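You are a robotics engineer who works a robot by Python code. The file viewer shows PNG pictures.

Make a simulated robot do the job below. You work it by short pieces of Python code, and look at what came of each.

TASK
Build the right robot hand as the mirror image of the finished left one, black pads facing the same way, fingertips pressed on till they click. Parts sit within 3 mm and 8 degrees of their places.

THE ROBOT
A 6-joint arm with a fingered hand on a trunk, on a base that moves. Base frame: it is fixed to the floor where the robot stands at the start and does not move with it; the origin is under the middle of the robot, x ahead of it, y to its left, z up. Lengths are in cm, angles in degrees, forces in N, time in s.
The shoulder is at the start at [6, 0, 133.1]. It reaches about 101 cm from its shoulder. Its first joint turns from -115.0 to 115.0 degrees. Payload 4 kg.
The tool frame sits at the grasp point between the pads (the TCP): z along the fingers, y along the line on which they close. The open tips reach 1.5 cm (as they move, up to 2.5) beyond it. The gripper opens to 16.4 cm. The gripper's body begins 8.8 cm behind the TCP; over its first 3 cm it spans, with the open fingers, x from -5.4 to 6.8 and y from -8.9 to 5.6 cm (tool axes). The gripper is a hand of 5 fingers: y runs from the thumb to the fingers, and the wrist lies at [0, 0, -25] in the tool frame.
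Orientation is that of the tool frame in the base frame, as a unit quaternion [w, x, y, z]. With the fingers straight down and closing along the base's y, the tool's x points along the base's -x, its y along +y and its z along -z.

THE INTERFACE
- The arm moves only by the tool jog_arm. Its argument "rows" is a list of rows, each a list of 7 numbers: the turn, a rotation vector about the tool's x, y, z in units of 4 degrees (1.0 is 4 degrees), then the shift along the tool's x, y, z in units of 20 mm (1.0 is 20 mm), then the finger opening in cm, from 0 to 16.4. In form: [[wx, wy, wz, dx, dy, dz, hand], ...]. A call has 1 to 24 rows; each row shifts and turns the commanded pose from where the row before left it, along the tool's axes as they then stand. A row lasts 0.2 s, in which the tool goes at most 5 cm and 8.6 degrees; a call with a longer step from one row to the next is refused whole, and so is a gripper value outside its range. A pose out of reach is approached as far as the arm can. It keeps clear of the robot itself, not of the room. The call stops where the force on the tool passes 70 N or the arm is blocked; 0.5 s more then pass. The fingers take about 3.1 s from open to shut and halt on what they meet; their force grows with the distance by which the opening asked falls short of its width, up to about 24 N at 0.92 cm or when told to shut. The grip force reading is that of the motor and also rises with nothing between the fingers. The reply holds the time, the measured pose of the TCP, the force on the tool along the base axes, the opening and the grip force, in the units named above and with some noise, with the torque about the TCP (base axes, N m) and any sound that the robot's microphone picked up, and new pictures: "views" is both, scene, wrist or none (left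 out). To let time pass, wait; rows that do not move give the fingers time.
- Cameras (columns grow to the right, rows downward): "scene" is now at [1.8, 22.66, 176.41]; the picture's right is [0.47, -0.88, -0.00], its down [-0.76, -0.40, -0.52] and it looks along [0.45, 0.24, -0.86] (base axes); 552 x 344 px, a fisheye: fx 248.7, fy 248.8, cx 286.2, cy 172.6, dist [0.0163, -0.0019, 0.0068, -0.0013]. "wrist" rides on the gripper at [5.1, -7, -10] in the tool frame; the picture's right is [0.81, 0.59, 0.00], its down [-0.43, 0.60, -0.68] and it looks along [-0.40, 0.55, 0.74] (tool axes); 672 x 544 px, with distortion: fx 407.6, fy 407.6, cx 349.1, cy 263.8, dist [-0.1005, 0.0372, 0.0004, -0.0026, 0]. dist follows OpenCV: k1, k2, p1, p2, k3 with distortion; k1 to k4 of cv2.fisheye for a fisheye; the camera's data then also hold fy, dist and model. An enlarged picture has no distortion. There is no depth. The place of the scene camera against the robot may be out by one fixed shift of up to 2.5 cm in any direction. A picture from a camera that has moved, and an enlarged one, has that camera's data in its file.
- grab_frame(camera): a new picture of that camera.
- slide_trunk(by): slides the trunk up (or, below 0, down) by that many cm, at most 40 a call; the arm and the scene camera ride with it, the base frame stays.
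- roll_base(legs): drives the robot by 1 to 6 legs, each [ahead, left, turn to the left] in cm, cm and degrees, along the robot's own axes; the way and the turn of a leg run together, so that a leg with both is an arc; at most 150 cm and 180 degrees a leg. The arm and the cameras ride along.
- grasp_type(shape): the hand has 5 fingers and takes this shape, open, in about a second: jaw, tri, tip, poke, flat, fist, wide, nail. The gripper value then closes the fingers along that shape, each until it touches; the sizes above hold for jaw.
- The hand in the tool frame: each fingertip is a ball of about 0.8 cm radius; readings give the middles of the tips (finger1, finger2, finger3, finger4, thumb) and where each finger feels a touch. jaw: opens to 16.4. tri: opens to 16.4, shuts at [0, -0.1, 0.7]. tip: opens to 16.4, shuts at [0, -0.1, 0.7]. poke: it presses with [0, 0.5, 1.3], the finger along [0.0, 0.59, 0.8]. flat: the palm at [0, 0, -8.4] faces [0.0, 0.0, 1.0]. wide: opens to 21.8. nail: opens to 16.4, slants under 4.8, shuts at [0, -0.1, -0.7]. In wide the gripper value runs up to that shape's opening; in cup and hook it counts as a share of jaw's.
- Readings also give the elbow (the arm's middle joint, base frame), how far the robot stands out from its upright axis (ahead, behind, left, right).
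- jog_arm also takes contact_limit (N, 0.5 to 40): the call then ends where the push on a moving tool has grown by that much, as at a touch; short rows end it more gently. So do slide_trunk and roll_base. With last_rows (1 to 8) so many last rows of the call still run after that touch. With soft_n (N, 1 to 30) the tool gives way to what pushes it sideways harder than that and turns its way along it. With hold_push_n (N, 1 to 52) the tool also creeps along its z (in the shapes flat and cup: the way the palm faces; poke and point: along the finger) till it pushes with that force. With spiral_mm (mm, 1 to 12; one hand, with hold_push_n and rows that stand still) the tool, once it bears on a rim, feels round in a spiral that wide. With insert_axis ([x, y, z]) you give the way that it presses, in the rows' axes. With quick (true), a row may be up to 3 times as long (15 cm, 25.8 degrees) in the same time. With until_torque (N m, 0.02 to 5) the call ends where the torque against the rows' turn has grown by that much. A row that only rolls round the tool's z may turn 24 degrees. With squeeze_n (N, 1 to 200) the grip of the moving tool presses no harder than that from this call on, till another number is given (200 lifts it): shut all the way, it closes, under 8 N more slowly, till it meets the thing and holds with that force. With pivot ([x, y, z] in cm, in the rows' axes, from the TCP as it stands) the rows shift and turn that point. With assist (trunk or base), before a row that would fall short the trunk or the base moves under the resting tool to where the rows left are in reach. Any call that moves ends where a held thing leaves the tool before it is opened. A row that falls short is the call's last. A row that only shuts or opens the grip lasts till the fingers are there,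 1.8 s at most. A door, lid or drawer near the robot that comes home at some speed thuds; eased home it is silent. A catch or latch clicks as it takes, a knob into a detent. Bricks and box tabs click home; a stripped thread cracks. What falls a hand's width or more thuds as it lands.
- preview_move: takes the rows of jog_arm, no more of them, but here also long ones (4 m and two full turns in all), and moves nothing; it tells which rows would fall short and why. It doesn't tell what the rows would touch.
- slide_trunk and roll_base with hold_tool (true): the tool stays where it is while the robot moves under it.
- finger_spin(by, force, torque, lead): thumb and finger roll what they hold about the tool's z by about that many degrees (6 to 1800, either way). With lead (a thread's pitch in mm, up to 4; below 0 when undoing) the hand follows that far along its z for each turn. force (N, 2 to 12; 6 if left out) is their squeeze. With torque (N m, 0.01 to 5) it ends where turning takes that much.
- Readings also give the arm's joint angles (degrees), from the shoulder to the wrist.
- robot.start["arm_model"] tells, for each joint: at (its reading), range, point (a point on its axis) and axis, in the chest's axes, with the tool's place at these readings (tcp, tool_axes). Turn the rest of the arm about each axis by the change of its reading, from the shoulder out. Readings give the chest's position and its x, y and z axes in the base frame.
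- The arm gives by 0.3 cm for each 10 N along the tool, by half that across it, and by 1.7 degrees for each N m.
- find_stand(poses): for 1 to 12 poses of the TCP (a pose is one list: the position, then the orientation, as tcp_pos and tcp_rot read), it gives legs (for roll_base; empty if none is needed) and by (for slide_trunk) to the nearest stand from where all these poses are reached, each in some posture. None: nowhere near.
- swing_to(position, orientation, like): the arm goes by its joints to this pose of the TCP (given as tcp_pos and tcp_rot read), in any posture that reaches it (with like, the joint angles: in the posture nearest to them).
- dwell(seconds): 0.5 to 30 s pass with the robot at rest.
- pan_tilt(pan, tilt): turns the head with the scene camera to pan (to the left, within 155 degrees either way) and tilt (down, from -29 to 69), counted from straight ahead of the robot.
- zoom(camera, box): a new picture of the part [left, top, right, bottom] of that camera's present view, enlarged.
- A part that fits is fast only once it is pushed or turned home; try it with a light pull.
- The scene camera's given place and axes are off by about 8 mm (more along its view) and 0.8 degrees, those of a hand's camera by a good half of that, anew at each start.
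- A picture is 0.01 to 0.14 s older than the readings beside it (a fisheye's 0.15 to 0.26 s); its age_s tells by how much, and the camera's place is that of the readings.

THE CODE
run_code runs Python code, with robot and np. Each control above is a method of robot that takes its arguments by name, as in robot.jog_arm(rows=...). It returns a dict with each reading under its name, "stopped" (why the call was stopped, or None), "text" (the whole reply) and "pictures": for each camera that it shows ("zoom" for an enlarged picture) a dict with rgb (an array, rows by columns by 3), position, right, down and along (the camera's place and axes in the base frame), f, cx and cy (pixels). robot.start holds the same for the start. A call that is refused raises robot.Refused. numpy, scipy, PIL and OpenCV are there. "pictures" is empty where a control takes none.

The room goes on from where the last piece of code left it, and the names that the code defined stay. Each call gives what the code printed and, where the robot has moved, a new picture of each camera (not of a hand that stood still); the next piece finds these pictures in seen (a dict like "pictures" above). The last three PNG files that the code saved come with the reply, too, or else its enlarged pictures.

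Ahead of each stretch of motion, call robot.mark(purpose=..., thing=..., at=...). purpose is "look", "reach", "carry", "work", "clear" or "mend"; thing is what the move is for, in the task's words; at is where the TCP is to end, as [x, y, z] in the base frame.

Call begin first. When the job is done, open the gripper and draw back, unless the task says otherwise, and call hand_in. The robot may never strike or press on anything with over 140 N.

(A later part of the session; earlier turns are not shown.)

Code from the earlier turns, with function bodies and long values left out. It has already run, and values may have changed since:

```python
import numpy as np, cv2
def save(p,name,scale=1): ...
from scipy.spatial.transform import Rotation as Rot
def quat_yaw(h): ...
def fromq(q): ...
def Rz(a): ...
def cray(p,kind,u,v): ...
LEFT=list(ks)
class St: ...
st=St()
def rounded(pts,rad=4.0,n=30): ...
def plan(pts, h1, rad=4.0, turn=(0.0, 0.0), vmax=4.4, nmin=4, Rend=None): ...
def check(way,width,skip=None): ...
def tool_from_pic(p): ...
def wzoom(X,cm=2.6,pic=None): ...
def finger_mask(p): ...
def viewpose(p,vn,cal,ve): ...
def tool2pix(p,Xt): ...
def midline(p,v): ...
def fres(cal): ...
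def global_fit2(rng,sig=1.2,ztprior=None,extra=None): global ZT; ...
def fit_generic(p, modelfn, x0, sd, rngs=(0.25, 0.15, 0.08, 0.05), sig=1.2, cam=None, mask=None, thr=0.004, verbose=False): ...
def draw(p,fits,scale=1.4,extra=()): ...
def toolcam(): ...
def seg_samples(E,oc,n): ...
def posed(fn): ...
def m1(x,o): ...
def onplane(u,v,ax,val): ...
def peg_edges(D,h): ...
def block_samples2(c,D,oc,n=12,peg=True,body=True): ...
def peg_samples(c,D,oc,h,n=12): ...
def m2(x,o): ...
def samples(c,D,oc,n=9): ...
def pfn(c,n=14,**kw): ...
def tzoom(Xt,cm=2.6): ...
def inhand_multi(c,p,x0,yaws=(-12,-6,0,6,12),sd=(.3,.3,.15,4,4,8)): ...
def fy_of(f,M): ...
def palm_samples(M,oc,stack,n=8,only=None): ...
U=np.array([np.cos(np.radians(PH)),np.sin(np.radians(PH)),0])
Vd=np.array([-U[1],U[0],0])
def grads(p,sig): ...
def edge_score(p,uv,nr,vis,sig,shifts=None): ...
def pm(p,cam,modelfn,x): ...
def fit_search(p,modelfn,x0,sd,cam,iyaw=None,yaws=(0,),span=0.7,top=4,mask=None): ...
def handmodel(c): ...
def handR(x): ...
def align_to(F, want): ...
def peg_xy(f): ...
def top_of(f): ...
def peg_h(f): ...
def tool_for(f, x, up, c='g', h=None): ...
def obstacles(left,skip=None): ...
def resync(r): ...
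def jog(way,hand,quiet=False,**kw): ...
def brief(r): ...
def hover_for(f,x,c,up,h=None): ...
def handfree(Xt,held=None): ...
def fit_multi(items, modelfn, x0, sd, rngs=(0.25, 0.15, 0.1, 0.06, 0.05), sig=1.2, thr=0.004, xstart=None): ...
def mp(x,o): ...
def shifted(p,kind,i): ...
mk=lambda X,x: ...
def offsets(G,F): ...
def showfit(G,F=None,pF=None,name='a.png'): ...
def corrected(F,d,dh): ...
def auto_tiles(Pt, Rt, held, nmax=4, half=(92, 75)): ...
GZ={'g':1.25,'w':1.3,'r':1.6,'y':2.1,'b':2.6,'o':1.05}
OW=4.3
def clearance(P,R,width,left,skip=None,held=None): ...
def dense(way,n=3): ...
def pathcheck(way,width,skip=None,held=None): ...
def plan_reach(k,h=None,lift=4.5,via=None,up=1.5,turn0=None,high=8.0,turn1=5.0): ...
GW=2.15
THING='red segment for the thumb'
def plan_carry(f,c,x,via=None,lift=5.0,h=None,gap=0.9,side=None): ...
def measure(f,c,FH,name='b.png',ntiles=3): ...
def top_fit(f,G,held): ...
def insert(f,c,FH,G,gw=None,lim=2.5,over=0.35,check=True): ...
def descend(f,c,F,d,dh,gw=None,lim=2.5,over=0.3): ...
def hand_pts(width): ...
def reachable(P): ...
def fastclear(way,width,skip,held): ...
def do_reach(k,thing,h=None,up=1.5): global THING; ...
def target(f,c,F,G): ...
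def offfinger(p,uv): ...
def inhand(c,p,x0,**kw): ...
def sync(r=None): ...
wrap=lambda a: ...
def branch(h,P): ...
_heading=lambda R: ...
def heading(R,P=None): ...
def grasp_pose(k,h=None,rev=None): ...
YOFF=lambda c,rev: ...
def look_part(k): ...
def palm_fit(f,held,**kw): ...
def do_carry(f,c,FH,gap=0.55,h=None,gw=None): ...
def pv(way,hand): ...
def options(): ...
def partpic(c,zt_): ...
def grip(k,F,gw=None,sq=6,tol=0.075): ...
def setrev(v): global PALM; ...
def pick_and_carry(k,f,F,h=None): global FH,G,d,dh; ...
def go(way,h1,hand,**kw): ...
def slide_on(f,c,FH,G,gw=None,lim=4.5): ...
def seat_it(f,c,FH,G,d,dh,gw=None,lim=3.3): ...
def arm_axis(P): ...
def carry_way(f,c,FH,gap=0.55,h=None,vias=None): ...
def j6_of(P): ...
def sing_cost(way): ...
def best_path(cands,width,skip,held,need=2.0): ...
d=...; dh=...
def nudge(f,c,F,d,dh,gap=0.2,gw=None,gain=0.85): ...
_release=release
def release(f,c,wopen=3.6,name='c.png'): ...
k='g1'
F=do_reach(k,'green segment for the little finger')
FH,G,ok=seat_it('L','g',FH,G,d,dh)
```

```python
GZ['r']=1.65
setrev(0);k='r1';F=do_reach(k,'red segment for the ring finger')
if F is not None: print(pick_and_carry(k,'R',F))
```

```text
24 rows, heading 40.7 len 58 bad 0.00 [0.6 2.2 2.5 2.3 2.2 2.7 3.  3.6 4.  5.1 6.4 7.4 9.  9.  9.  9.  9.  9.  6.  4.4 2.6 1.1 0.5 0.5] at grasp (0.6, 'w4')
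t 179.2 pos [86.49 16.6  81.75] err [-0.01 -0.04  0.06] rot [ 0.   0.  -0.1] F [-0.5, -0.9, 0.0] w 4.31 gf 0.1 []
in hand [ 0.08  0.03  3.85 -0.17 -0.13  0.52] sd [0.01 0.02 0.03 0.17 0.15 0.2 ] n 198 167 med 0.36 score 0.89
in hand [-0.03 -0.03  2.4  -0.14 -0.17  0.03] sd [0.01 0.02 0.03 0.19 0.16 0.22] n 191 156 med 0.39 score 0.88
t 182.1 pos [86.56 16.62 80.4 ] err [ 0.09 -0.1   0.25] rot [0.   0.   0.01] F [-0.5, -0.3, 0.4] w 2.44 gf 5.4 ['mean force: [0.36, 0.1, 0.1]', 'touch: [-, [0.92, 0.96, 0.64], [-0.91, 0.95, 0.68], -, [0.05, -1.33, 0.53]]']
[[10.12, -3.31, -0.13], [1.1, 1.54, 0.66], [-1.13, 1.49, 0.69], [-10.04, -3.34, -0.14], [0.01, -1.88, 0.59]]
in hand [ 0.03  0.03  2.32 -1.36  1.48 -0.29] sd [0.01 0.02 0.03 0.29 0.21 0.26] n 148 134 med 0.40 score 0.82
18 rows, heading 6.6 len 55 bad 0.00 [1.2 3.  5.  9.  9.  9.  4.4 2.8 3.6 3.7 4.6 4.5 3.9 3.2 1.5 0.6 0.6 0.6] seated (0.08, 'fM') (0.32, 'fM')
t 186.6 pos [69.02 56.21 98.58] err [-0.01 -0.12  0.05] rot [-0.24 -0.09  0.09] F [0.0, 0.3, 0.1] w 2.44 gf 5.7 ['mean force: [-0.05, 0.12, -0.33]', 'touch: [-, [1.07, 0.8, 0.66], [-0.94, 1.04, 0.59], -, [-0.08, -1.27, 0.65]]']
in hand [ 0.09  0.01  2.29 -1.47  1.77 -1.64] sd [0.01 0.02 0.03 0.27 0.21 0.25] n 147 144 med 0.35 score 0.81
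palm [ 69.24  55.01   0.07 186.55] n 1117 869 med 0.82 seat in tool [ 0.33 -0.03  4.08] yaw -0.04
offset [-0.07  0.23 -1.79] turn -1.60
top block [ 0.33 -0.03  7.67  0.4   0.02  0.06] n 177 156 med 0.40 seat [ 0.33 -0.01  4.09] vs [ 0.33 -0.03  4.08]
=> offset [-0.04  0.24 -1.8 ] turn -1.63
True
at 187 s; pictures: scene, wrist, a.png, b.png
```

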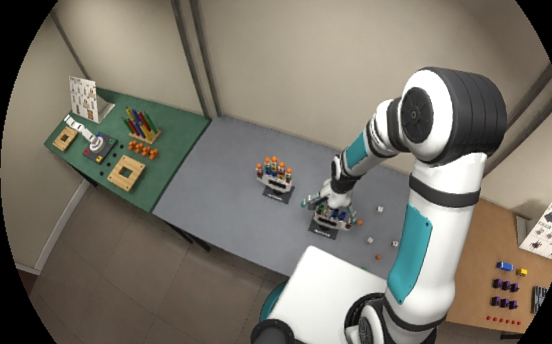

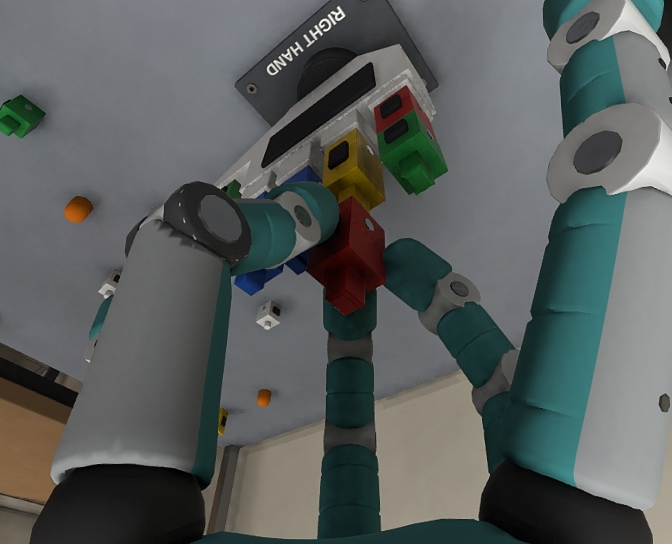

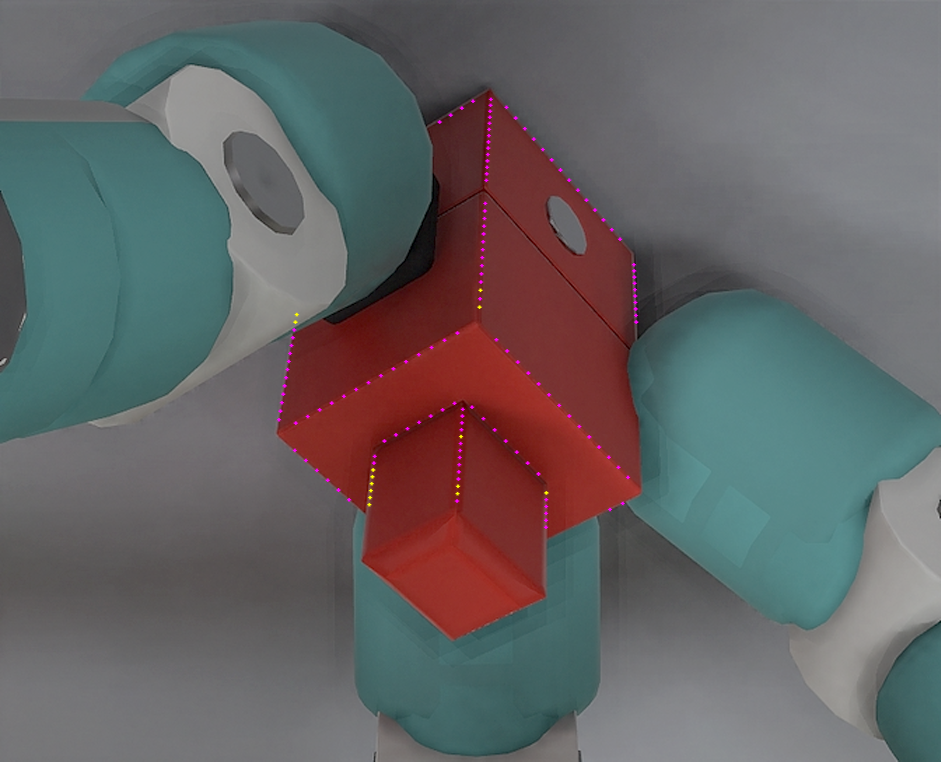

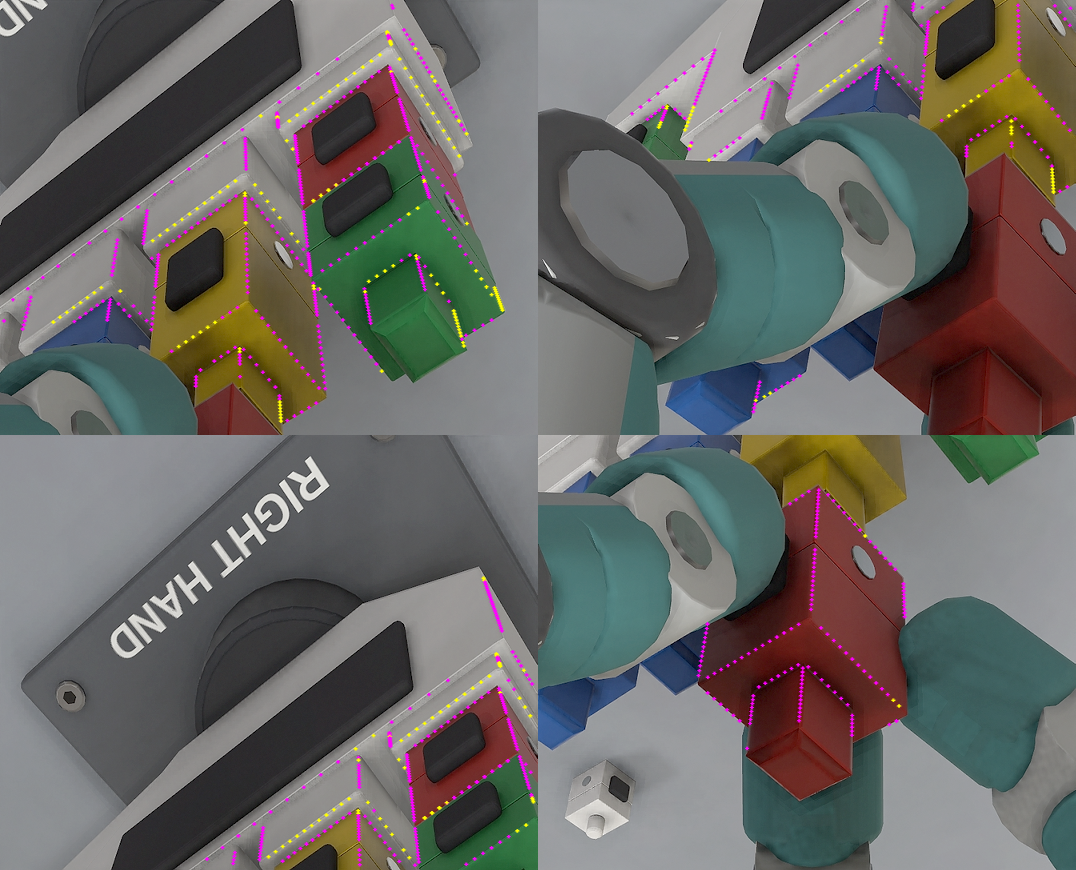

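```python
FH,G,ok=seat_it('R','r',FH,G,d,dh);print(ok)
if ok: release('R','r',wopen=3.6)
```

```text
tilt by [-1.44  1.15  0.  ]
t 187.5 pos [69.1  56.39 98.08] err [ 0.06 -0.2  -0.13] rot [-0.31 -0.17 -0.14] F [0.8, -0.2, 0.0] w 2.46 gf 5.6 ['mean force: [-0.15, 0.18, 0.0]', 'touch: [-, [0.83, 0.95, 0.59], [-0.87, 0.93, 0.63], -, [-0.03, -1.31, 0.6]]']
in hand [-0.   -0.01  2.28 -1.42 -1.   -0.16] sd [0.01 0.02 0.03 0.3  0.21 0.26] n 149 134 med 0.41 score 0.81
palm [ 69.17  55.01  -0.04 186.63] n 938 711 med 0.80 seat in tool [ 0.15 -0.02  3.68] yaw -1.99
offset [-0.05  0.11 -1.41] turn 1.83
top block [ 0.23  0.07  7.28 -0.97  1.42 -1.67] n 124 120 med 0.50 seat [0.15 0.01 3.7 ] vs [ 0.15 -0.02  3.68]
=> offset [-0.02  0.11 -1.43] turn 1.72
t 190.2 pos [69.08 56.56 96.86] err [ 0.05 -0.05  0.23] rot [-0.21 -0.07 -0.32] F [0.0, 0.2, 1.0] w 2.43 gf 6.0 ['touch: [-, [0.88, 0.89, 0.64], [-0.94, 0.98, 0.63], -, [-0.01, -1.34, 0.68]]', "stopped in row 11: the force on the tool changed by as much as was asked; the commanded pose now lies on the row's line, as far along as the tool got"]
over seat (commanded) -0.16
in hand [ 0.03  0.04  2.26 -2.12  0.84 -0.92] sd [0.01 0.02 0.03 0.31 0.22 0.26] n 147 132 med 0.47 score 0.80
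palm [ 69.13  54.94  -0.04 186.74] n 628 421 med 0.94 seat in tool [ 0.07 -0.01  2.25] yaw -0.53
offset [-0.05  0.03  0.01] turn -0.38
True
t 191.7 pos [69.08 56.56 96.85] err [ 0.05 -0.05  0.22] rot [-0.21 -0.07 -0.32] F [0.7, 0.2, -0.2] w 3.61 gf 0.0 ['mean force: [0.09, 0.0, 0.31]']
in hand [ 0.04  0.01  2.24 -1.84  1.15 -0.77] sd [0.01 0.02 0.03 0.27 0.24 0.25] n 187 179 med 0.42 score 0.89
released: seat minus mouth [-0.02  0.02  0.01] -0.2438730681745318
at 192 s; pictures: scene, wrist, b.png, c.png
```

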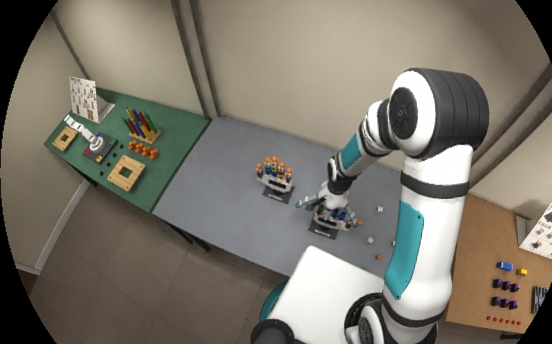

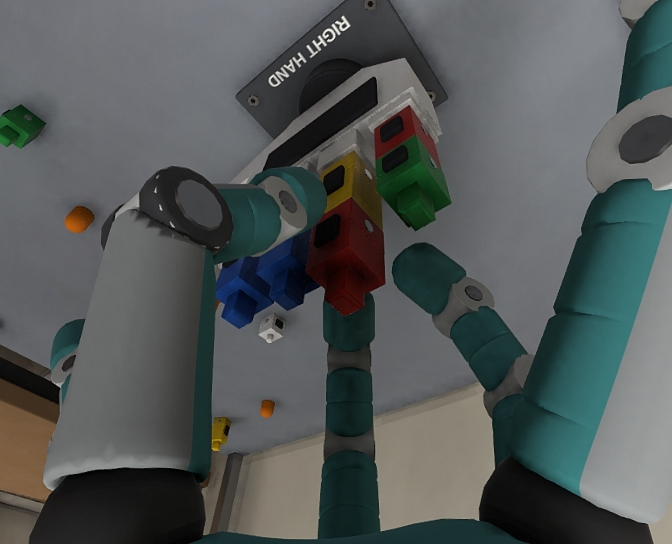

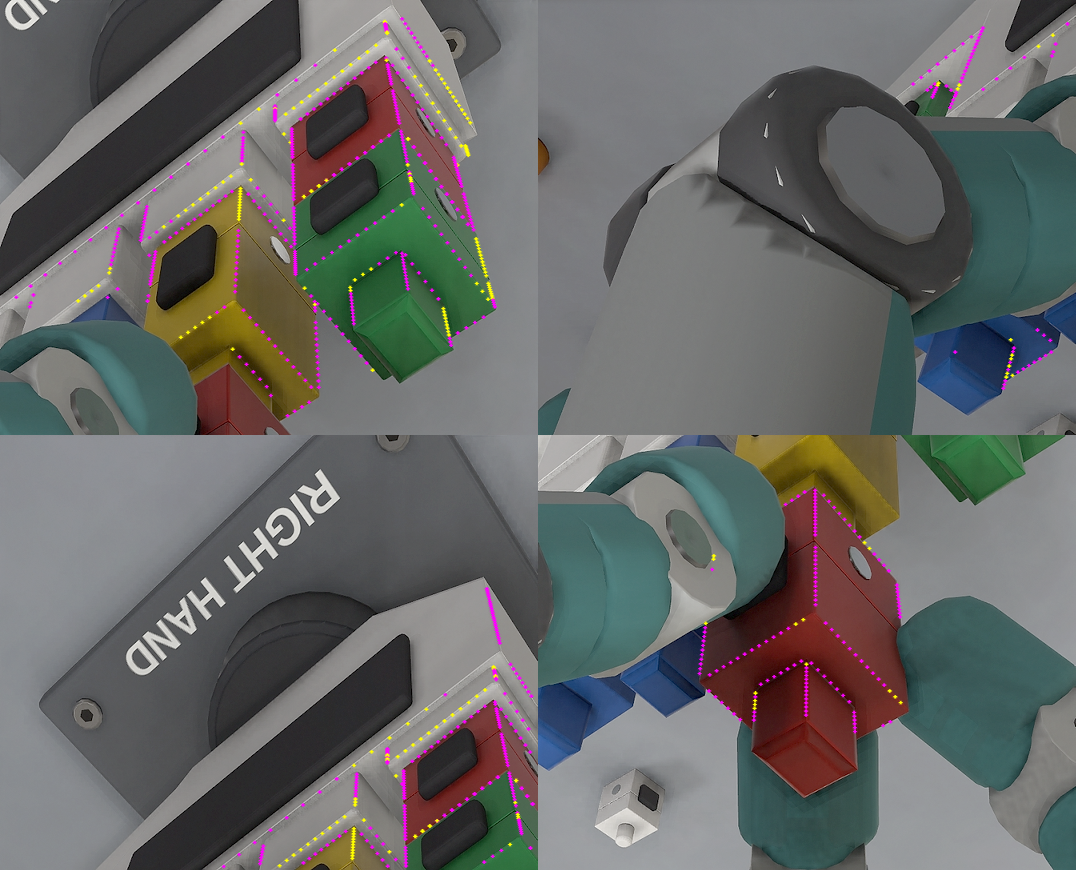

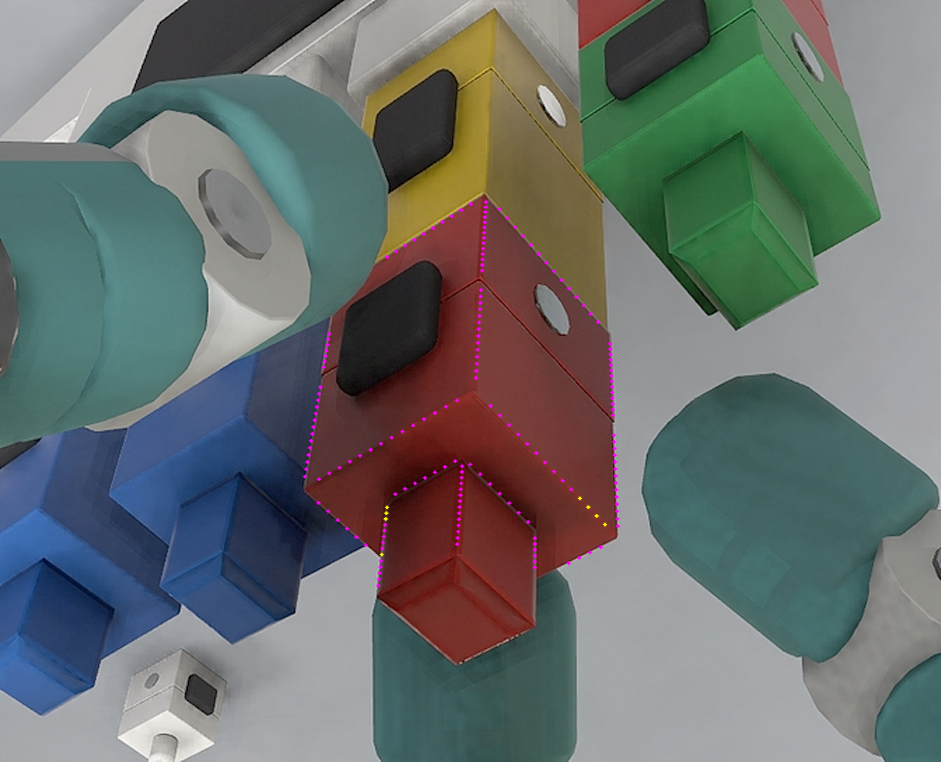

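```python
def plan(pts,h1,rad=4.0,turn=(0.0,0.0),vmax=4.4,nmin=4,Rend=None):
    X,u=rounded([st.P]+list(pts),rad);L=u[-1]
    f=np.clip((u-turn[0])/max(1e-6,L-turn[0]-turn[1]),0,1);ft=np.clip((u-min(turn[0],3.0))/min(5.0,max(1e-6,L-min(turn[0],3.0))),0,1)
    hs=st.h+(h1-st.h)*f
    E0=Rot.from_matrix(st.R@quat_yaw(st.h).T).as_rotvec()
    cost=np.r_[0,np.cumsum(np.maximum(np.diff(u)/vmax,np.abs(np.diff(hs))/8.3))];C=cost[-1]
    N=max(nmin,int(np.ceil(C+2.2)))
    while True:
        prof=np.minimum(1,np.minimum(np.arange(N)+0.9,N-np.arange(N)-0.3)/2.6);prof=np.cumsum(prof)/prof.sum()*C
        if np.diff(np.r_[0,prof]).max()<=1.0: break
        N+=1
    return [(np.array([np.interp(c,cost,X[:,i]) for i in range(3)]),Rot.from_rotvec(E0*(1-np.interp(c,cost,ft))).as_matrix()@quat_yaw(np.interp(c,cost,hs))) for c in prof]
def ranked(cands,width,held,need=2.0):
    res=[]
    for way in cands:
        if not all(reachable(P) for P,R in dense(way,2)): continue
        c,Pd=fastclear(way,width,[],held)
        hs=np.linalg.norm((Pd-st.P)[:,:2],axis=1);he=np.linalg.norm((Pd-way[-1][0])[:,:2],axis=1)
        c=np.where((hs<0.03)&(np.arange(len(c))<6),np.maximum(c,0.2),c)
        req=np.minimum(need,0.1+1.0*np.minimum(hs,he))
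        bad=np.maximum(0,req-c).max();L=np.linalg.norm(np.diff(np.vstack([st.P,Pd]),axis=0),axis=1).sum()
        res.append((L+len(way)*1.0+60*bad+1.5*sing_cost(way)+(6 if len(way)>26 else 0),bad,L,way,c))
    res.sort(key=lambda a:a[0]);return res
def first_ok(res,hand,minc=-0.05):
    for it in res[:8]:
        if it[1]<0.4 and it[4].min()>minc and pv(it[3],hand): return it
    print('no path',[(round(it[1],2),round(it[4].min(),2)) for it in res[:5]]);return None
def do_reach(k,thing,h=None,up=1.5):
    global THING
    Pg,h=grasp_pose(k,h);cands=[];dirn=(Pg-st.P)*[1,1,0];dirn/=np.linalg.norm(dirn)
    near=np.linalg.norm(Pg[:2]-[36.5,35])<31
    for lift in (4.5,6,8,10.5):
        for via in (None,-6*Vd,-10*Vd-1*U,-14*Vd-2*U,-15*Vd+3*U,8*dirn,14*dirn):
            for v2 in ((None,np.r_[Pg[:2]+6*arm_axis(Pg)[:2],89.]) if near else (None,)):
                for high in (6,9):
                    A=st.P+[0,0,lift];pts=[A]+([] if via is None else [A+via])+([] if v2 is None else [v2])+[Pg+[0,0,high],Pg+[0,0,up]]
                    way=plan(pts,h,rad=[2.5]+[6]*(len(pts)-3)+[3.5],turn=(lift+1,high-up));way.append(way[-1]);cands.append(way)
    it=first_ok(ranked(cands,OW-0.5,None),OW,0.1)
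    if it is None: print('NOT MOVED');return None
    cost,bad,L,way,c=it
    print(len(way),'rows, heading %.1f'%h,'len %.0f'%L,'bad %.2f'%bad,c[2::3].round(1),'at grasp',clearance(Pg,quat_yaw(h),OW,LEFT,k))
    THING=thing;robot.mark(purpose='reach',thing=thing,at=Pg.tolist())
    r=go(way,h,[st.w]*3+[OW]*(len(way)-3))
    if 'out of reach' in r['text'] or r['stopped']: return None
    p,F=look_part(k);save(draw(p,[F]),'a.png');return F
def do_carry(f,c,FH,gap=0.55,h=None,gw=None):
    gw=gw or GW;x=FH['x'];Ph,Rh=hover_for(f,x,c,peg_h(f)+gap,h);hh=heading(Rh,Ph)
    cands=[];dirn=(st.P-Ph)*[1,1,0];dirn/=np.linalg.norm(dirn);near=np.linalg.norm(st.P[:2]-[36.5,35])<36
    for lift in ((4.5,6) if near else (4.5,7,10)):
        for v1 in ((None,st.P+[0,0,lift+3]+7*arm_axis(st.P)) if near else (None,)):
            for via in (None,-6*Vd,-6*Vd-3*U,-11*Vd-1*U,-14*Vd+3*U,7*dirn,13*dirn,19*dirn):
                for high in (2.5,4.5,7):
                    B=Ph+[0,0,high];pts=[st.P+[0,0,lift]]+([] if v1 is None else [v1])+([] if via is None else [B+via])+[B,Ph]
                    way=plan(pts,hh,rad=[3.5]+[6]*(len(pts)-3)+[2.5],turn=(lift*0.7,high+1),vmax=4.2);way+=[way[-1]]*2;cands.append(way)
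    it=first_ok(ranked(cands,2.3,(c,x)),gw,-0.1)
    if it is None: print('NOT MOVED');return None,None
    cost,bad,L,way,c_=it;Ps,Rs=tool_for(f,x*[1,1,1,0,0,1],0,c,h)
    print(len(way),'rows, heading %.1f'%hh,'len %.0f'%L,'bad %.2f'%bad,c_[2::3].round(1),'seated',clearance(Ps,Rs,2.3,LEFT,['f'+f,'p'+f,'k'+f]),clearance(Ps,Rs,3.7,LEFT,['f'+f,'p'+f,'k'+f]))
    robot.mark(purpose='carry',thing=THING,at=Ps.tolist())
    r=go(way,hh,gw)
    if 'out of reach' in r['text'] or r['stopped']: return None,None
    return measure(f,c,FH)
setrev(0);k='g3';F=do_reach(k,'green segment for the index finger');print(st.last['joint angles'])
if F is not None: print(pick_and_carry(k,'I',F))
```

```text
13 rows, heading 9.2 len 42 bad 0.00 [0.4 2.  3.3 4.4 4.  2.3 2.8 3.9 6.8 2.9 1.2 0.5 0.5] at grasp (2.4, 'o4')
t 194.6 pos [58.73 33.09 81.35] err [ 0.17 -0.05  0.09] rot [ 0.15  0.17 -0.01] F [-0.2, 1.8, -0.7] w 4.43 gf 0.1 []
in hand [ 0.02 -0.22  3.43 -0.14 -0.2   0.46] sd [0.01 0.02 0.03 0.21 0.18 0.21] n 192 146 med 0.30 score 0.81
[5.3, 63.2, 0.0, 137.9, -0.6, -20.9, -14.1]
in hand [ 0.    0.03  1.89  0.   -0.25  0.36] sd [0.01 0.02 0.02 0.21 0.18 0.21] n 203 166 med 0.43 score 0.82
t 197.4 pos [58.49 33.05 79.62] err [ 0.16 -0.07 -0.08] rot [0.15 0.17 0.45] F [-0.2, 0.4, 0.6] w 2.58 gf 5.9 ['mean force: [0.01, 0.04, 0.05]', 'touch: [-, [1.08, 0.89, 0.57], [-0.77, 0.89, 0.57], -, [0.04, -1.31, 0.56]]']
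[[10.11, -3.22, -0.17], [1.16, 1.69, 0.55], [-1.03, 1.58, 0.55], [-9.84, -3.2, 0.09], [0.01, -1.9, 0.69]]
in hand [ 0.07  0.01  1.79 -0.13 -0.09 -0.95] sd [0.02 0.02 0.03 0.41 0.26 0.27] n 150 121 med 0.43 score 0.74
13 rows, heading 5.9 len 35 bad 0.00 [4.1 5.8 8.6 6.3 4.2 3.7 3.4 4.2 3.1 1.6 0.6 0.6 0.6] seated (0.32, 'fM') (0.5, 'fM')
t 200.2 pos [69.71 50.97 98.74] err [-0.01  0.21 -0.01] rot [0.15 0.17 0.42] F [-0.6, 0.0, 0.9] w 2.51 gf 6.1 ['mean force: [0.2, 0.11, -0.15]', 'touch: [-, [0.98, 0.87, 0.59], [-0.86, 0.82, 0.63], -, [-0.03, -1.34, 0.61]]']
in hand [ 0.1  -0.02  1.78 -0.37  0.83 -0.86] sd [0.01 0.02 0.03 0.39 0.26 0.28] n 144 128 med 0.37 score 0.80
palm [ 69.16  54.94  -0.07 186.82] n 1621 1061 med 1.07 seat in tool [-0.01  0.03  3.49] yaw -0.49
offset [ 0.06 -0.1  -1.71] turn -0.37
top block [-0.04  0.04  7.86  0.02 -0.36 -2.06] n 117 105 med 0.34 seat [-0.01  0.04  3.48] vs [-0.01  0.03  3.49]
=> offset [ 0.07 -0.1  -1.71] turn 0.18
True
at 200 s; pictures: scene, wrist, a.png, b.png
```

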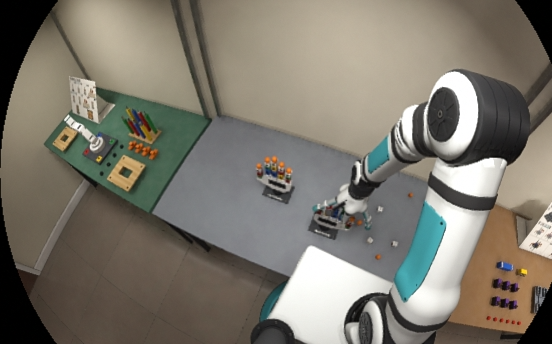

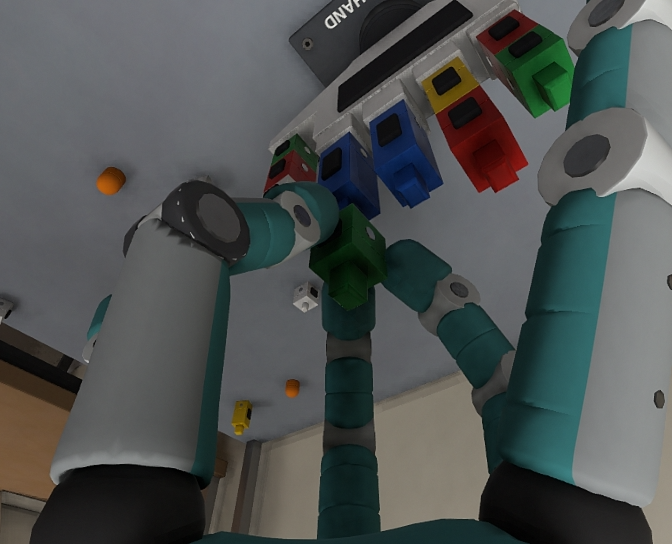

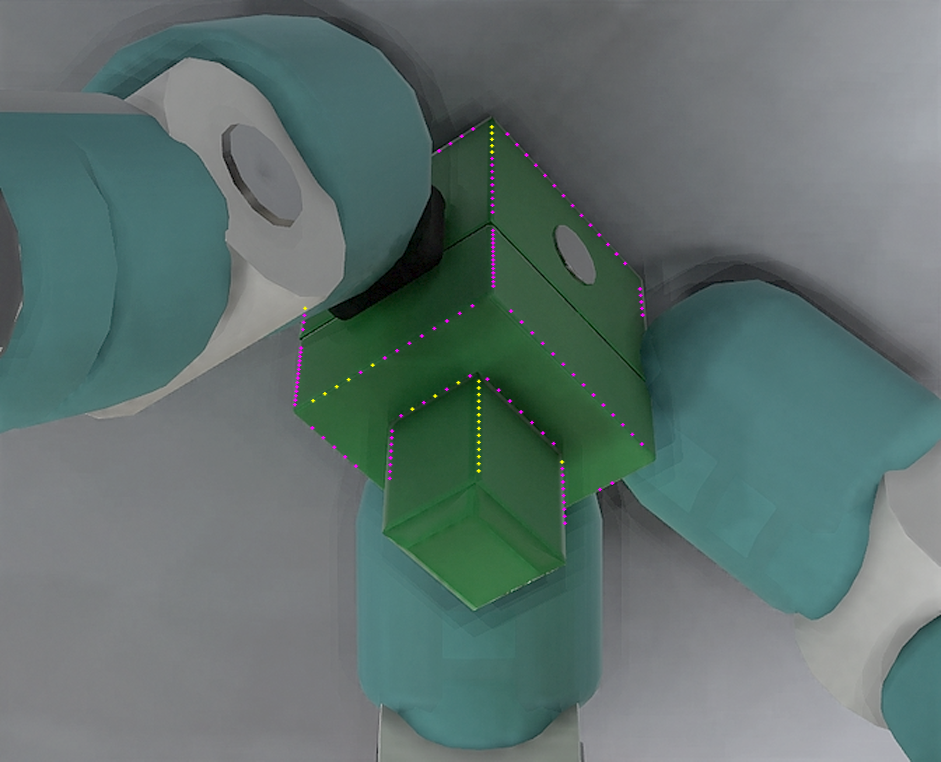

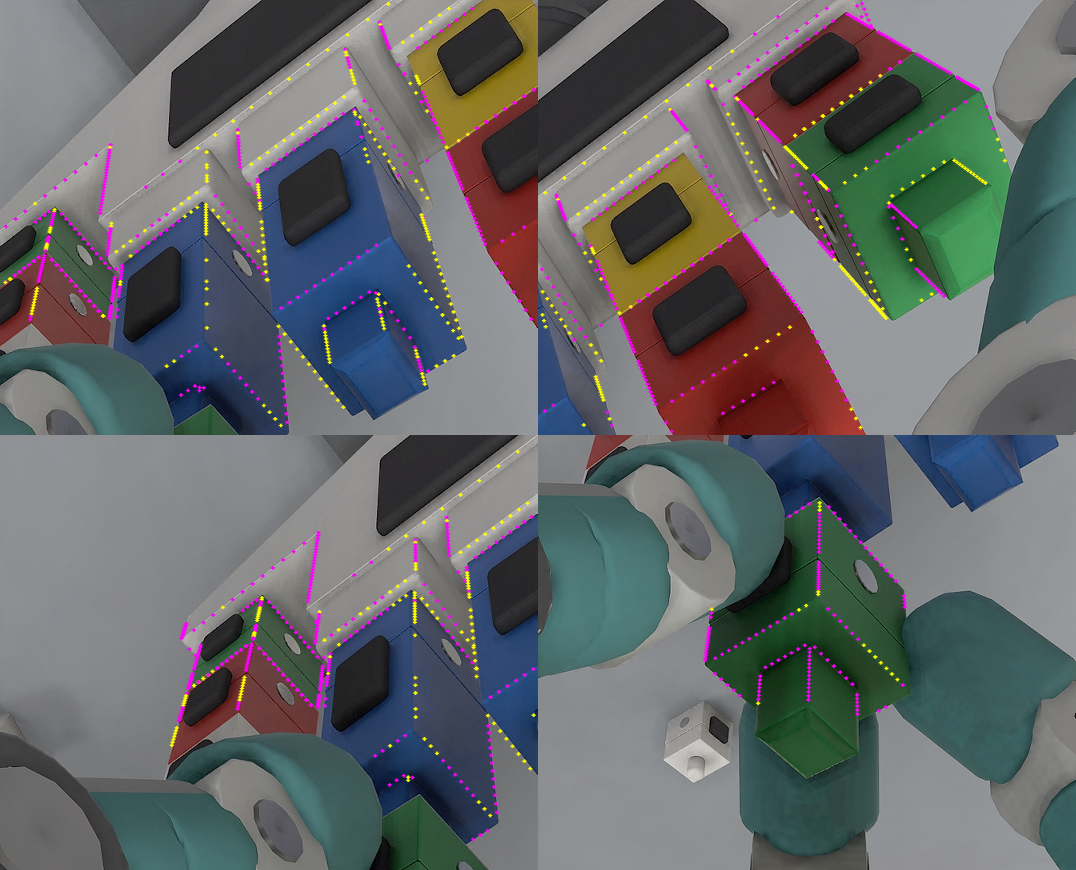

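```python
FH,G,ok=seat_it('I','g',FH,G,d,dh);print(ok)
if ok: release('I','g',wopen=3.6)
options()
```

```text
t 201.2 pos [69.77 50.83 98.44] err [-0.01  0.16 -0.  ] rot [0.15 0.17 0.42] F [0.2, -0.5, 0.6] w 2.53 gf 5.8 ['mean force: [0.27, -0.13, 0.17]', 'touch: [-, [0.98, 0.86, 0.56], [-0.81, 0.92, 0.59], -, [0.03, -1.23, 0.47]]']
in hand [ 0.09 -0.03  1.77 -0.76 -0.68 -1.06] sd [0.01 0.02 0.03 0.39 0.26 0.29] n 142 121 med 0.48 score 0.76
palm [ 69.16  54.89   0.07 186.59] n 1552 1030 med 1.09 seat in tool [0.12 0.01 3.25] yaw -0.31
offset [ 0.03  0.04 -1.48] turn -0.75
top block [ 0.07  0.02  7.63  0.17 -0.41 -1.94] n 123 106 med 0.39 seat [0.1  0.03 3.25] vs [0.12 0.01 3.25]
=> offset [ 0.05  0.03 -1.48] turn -0.18
t 203.0 pos [69.77 50.86 98.04] err [-0.05  0.16  0.23] rot [0.15 0.17 0.42] F [0.4, 0.6, 0.3] w 2.44 gf 5.7 ['touch: [-, [1.11, 0.93, 0.66], [-0.41, 1.07, 0.53], -, [0.05, -1.24, 0.44]]', "stopped in row 6: the force on the tool changed by as much as was asked; the commanded pose now lies on the row's line, as far along as the tool got"]
over seat (commanded) 0.85
in hand [  0.22   0.15   1.74   0.37  -3.14 -10.45] sd [0.02 0.02 0.04 0.43 0.23 0.31] n 146 118 med 0.57 score 0.87
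palm [ 69.28  55.09   0.01 186.8 ] n 1185 686 med 1.28 seat in tool [ 0.17 -0.12  2.79] yaw -0.49
offset [-0.26 -0.07 -1.06] turn -9.96
False
w2 [(0, -82, (2.48, 'w3')), (1, 98, (4.4, 'w4'))]
w3 [(0, 75, (2.2, 'o4')), (1, -105, (1.65, 'o4'))]
w4 [(0, -77, (2.32, 'o4')), (1, 103, (3.02, 'o4'))]
w5 [(0, -162, (7.96, 'w4')), (1, 18, (7.4, 'o5'))]
y1 [(0, -108, (4.47, 'o1')), (1, 72, (4.09, 'o1'))]
o1 [(-30, 2.88), (-15, 3.96), (0, 2.39), (15, -0.21), (30, -1.27), (45, 0.99), (60, 3.38), (75, 2.84), (90, 2.04), (105, 2.29), (120, 3.21), (135, 3.57), (150, 1.13), (165, -1.45)]
o2 [(-30, -0.51), (-15, -2.4), (0, -2.39), (15, -1.28), (30, -2.31), (45, -1.37), (60, 0.69), (75, -1.22), (90, 0.76), (105, -0.32), (120, -0.98), (135, 0.15), (150, 1.25), (165, 0.77)]
o4 [(-30, 2.34), (-15, 2.52), (0, 1.59), (15, 1.06), (30, 1.5), (45, 2.34), (60, 0.72), (75, -1.1), (90, -0.12), (105, 1.56), (120, 2.44), (135, 2.38), (150, 0.58), (165, 0.29)]
o5 [(-30, 8.59), (-15, 11.34), (0, 10.91), (15, 11.08), (30, 11.67), (45, 8.67), (60, 6.14), (75, 4.98), (90, 6.0), (105, 8.47), (120, 9.97), (135, 8.85), (150, 6.67), (165, 6.07)]
at 203 s; pictures: scene, wrist, b.png, c.png
```

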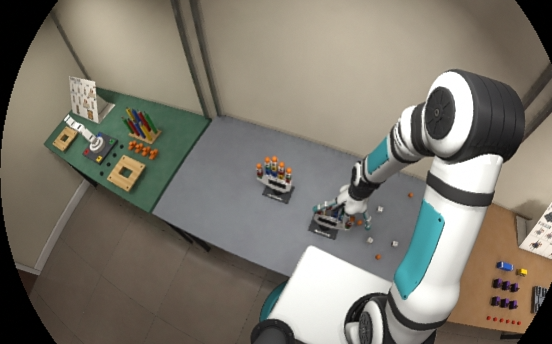

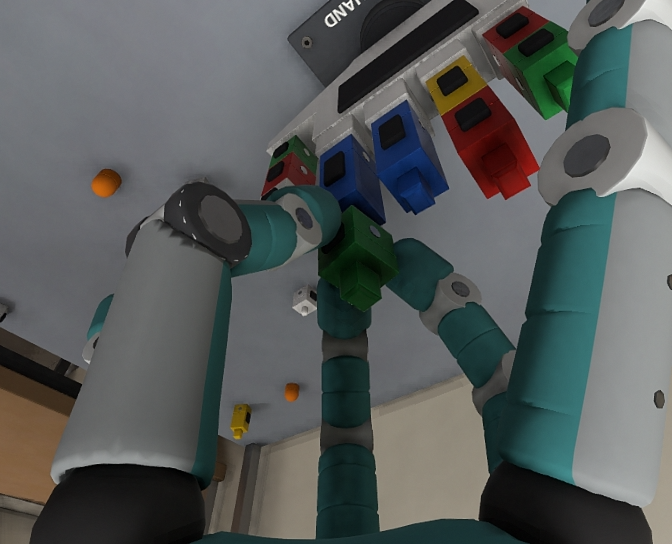

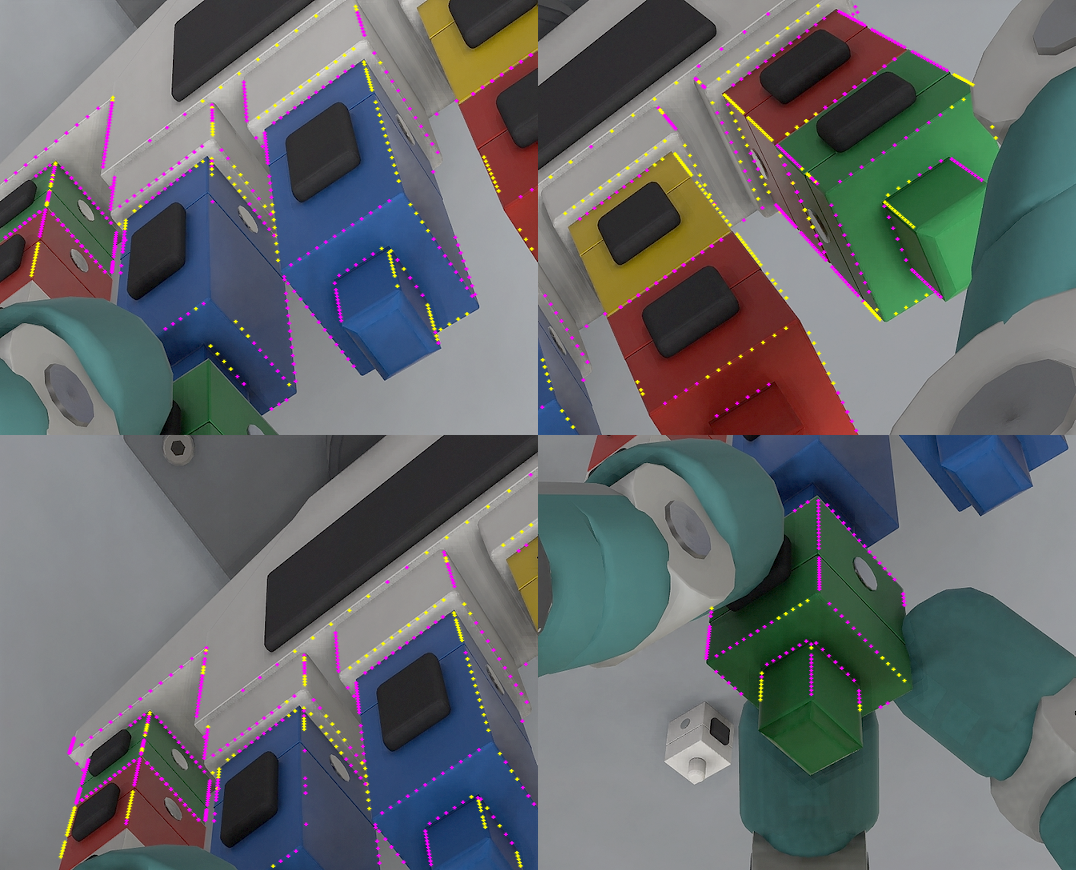

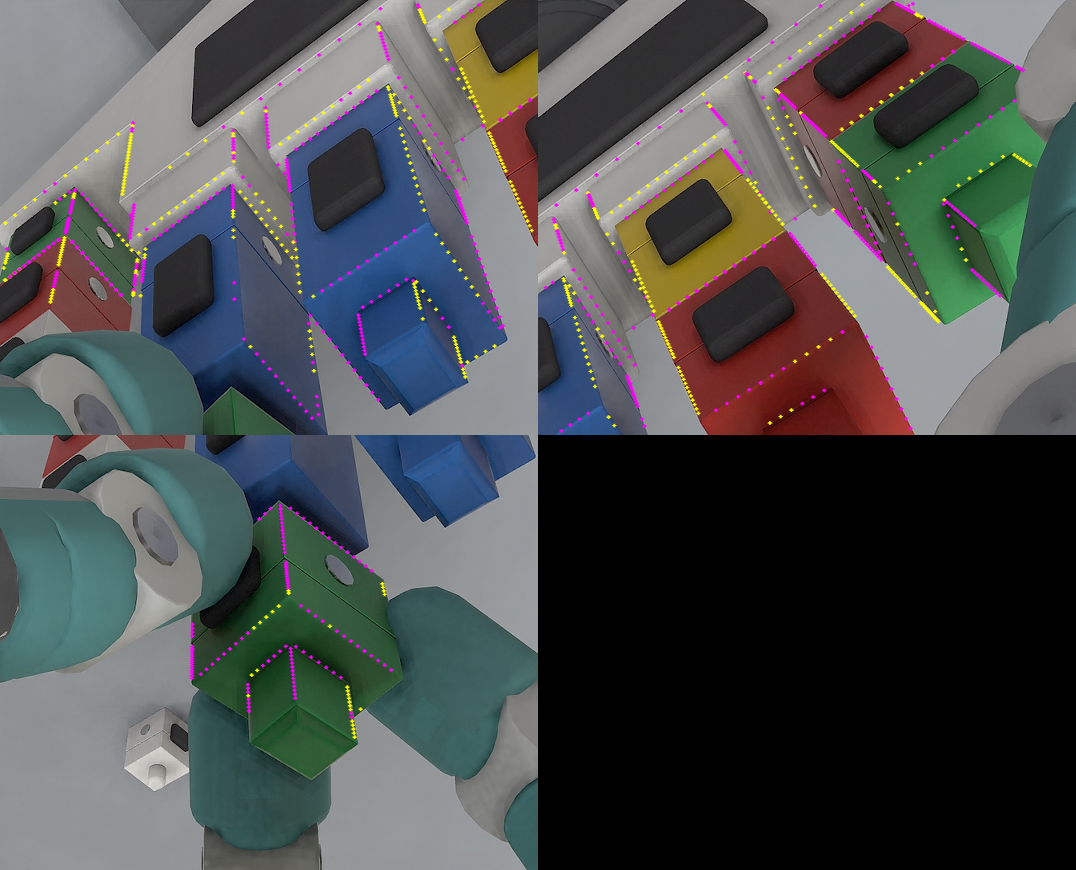

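```python
x=FH['x']*[1,1,1,0,0,1]
for tw in (0,-5): print(tw,[(up,clearance(*tool_for('I',x+[0,0,0,0,0,tw],up),2.3,LEFT,['fI','pI','kI'])) for up in (1.4,0.5,0)])
print(st.last['fingertips'])
sync();d,dh=target('I','g',FH,G)
robot.mark(purpose='mend',thing=THING,at=(st.P+d).tolist())
FH,G=nudge('I','g',FH,d,dh,gain=1.0);d,dh=target('I','g',FH,G);print(st.last['fingertips'])
```

```text
0 [(1.4, (1.28, 'pM')), (0.5, (0.85, 'fM')), (0, (0.58, 'fM'))]
-5 [(1.4, (1.42, 'pM')), (0.5, (0.81, 'pL')), (0, (0.52, 'pL'))]
[[10.08, -3.25, -0.02], [1.16, 1.57, 0.68], [-1.1, 1.18, 0.56], [-8.95, -2.95, 0.45], [-0.06, -1.8, 0.5]]
top block [ 0.13 -0.12  7.14  2.23 -0.77  0.15] n 116 97 med 0.60 seat [0.19 0.05 2.77] vs [ 0.17 -0.12  2.79]
=> offset [-0.1  -0.04 -1.03] turn -10.18
tilt by [ 2.56 -0.16  0.  ]
t 204.7 pos [69.8  50.68 98.53] err [ 0.1  -0.05  0.07] rot [ 0.02 -0.27  0.3 ] F [0.4, 0.0, 0.0] w 2.28 gf 3.3 ['mean force: [0.15, -0.01, -0.28]', 'touch: [-, [0.97, 0.94, 0.64], [-0.19, 1.18, 0.6], -, [0.24, -1.12, 0.62]]']
in hand [  0.35   0.11   1.7   -1.44  -0.81 -14.91] sd [0.02 0.02 0.04 0.39 0.25 0.31] n 150 117 med 0.73 score 0.88
palm [ 69.09  54.95   0.   186.59] n 1368 923 med 1.05 seat in tool [ 0.07 -0.07  3.3 ] yaw -10.87
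offset [-0.2  -0.19 -1.6 ] turn -4.04
top block [ -0.14  -0.06   7.67   0.39  -2.91 -10.63] n 106 96 med 0.54 seat [ 0.08 -0.03  3.3 ] vs [ 0.07 -0.07  3.3 ]
=> offset [-0.16 -0.18 -1.6 ] turn -4.12
[[10.08, -3.25, -0.18], [1.16, 1.57, 0.68], [-0.94, 1.38, 0.66], [-9.91, -3.22, 0.03], [0.01, -1.84, 0.66]]
at 205 s; pictures: scene, wrist, b.png
```

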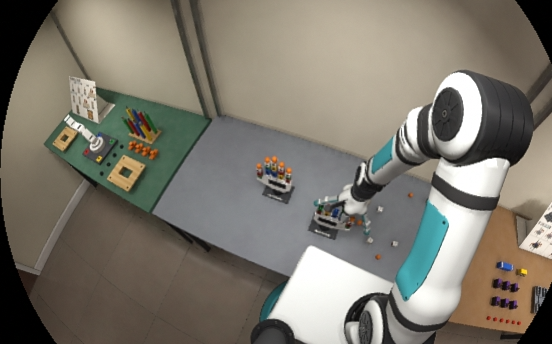

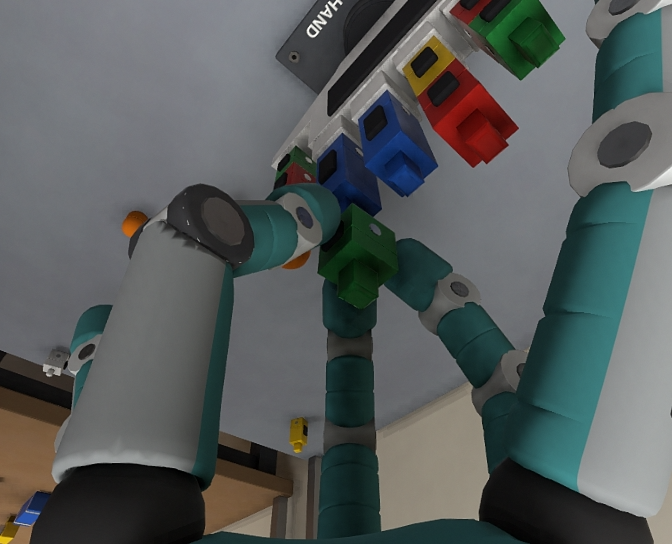

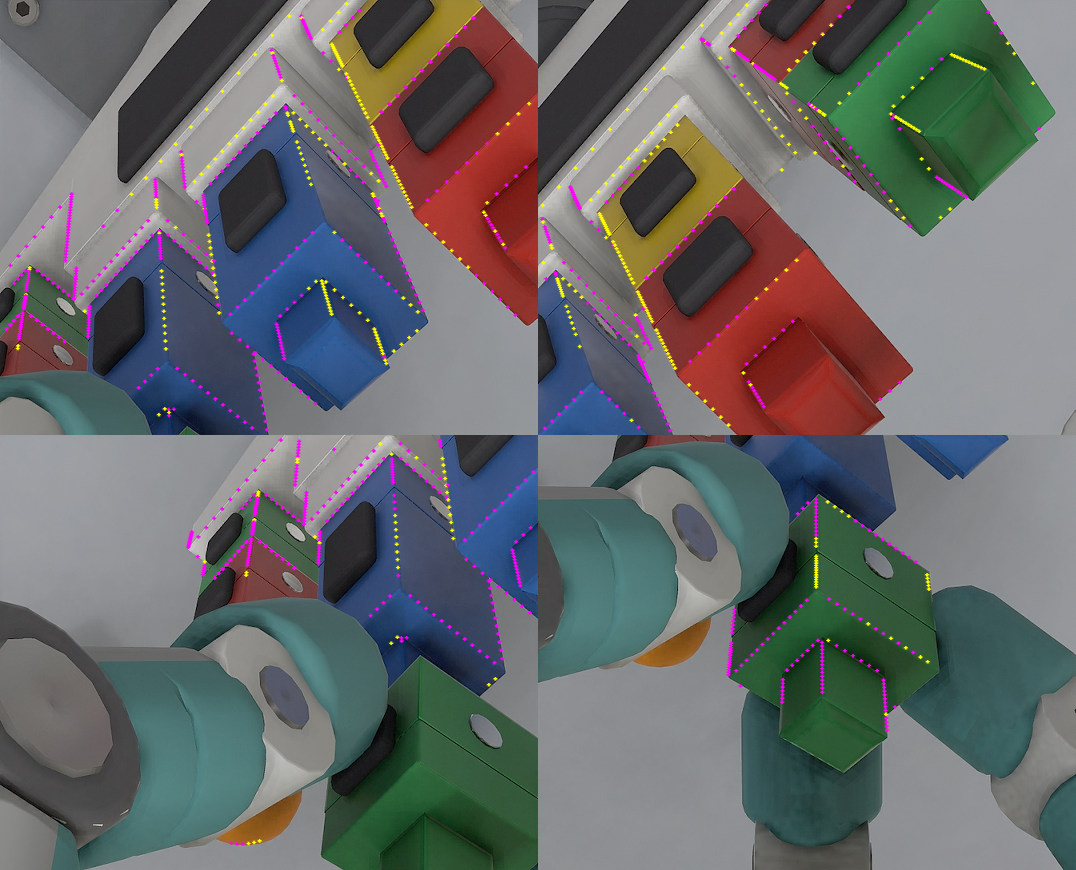

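```python
FH,G,ok=seat_it('I','g',FH,G,d,dh);print(ok,st.last['fingertips'])
```

```text
tilt by [-1.42  1.52  0.  ]
t 206.0 pos [69.65 50.64 98.42] err [0.06 0.01 0.07] rot [-0.04  0.2   0.32] F [-0.4, 0.0, -0.2] w 2.25 gf 3.5 ['mean force: [0.07, -0.01, 0.12]', 'touch: [-, [1.03, 0.93, 0.57], [-0.29, 1.22, 0.57], -, [0.16, -1.17, 0.59]]']
in hand [  0.35   0.11   1.67  -0.65  -1.55 -14.15] sd [0.02 0.02 0.03 0.37 0.22 0.24] n 147 144 med 0.32 score 0.90
palm [ 69.17  54.81  -0.11 186.75] n 1246 899 med 0.98 seat in tool [0.35 0.14 3.15] yaw -14.94
offset [-0.01  0.02 -1.48] turn 0.79
top block [  0.27   0.26   7.53  -1.14  -1.15 -15.23] n 119 97 med 0.57 seat [0.36 0.17 3.15] vs [0.35 0.14 3.15]
=> offset [ 0.02  0.03 -1.48] turn 0.89
t 208.7 pos [69.66 50.59 96.64] err [ 0.06 -0.05  0.06] rot [ 0.02 -0.22  0.32] F [-0.5, -0.1, 2.5] w 2.25 gf 2.8 ['touch: [-, [0.93, 0.97, 0.54], [-0.24, 1.1, 0.56], -, [0.22, -1.23, 0.59]]']
over seat (commanded) -0.29
in hand [  0.24   0.26   1.63  -0.12  -2.02 -14.79] sd [0.02 0.02 0.04 0.38 0.23 0.3 ] n 146 114 med 0.56 score 0.82
palm [ 69.25  54.86  -0.04 186.77] n 883 505 med 1.30 seat in tool [0.34 0.07 1.47] yaw -14.04
offset [-0.17  0.11  0.17] turn -0.75
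False [[10.4, -3.37, -0.4], [1.03, 1.5, 0.56], [-0.92, 1.27, 0.45], [-10.23, -3.31, -0.36], [0.01, -1.84, 0.66]]
at 209 s; pictures: scene, wrist, b.png, c.png
```

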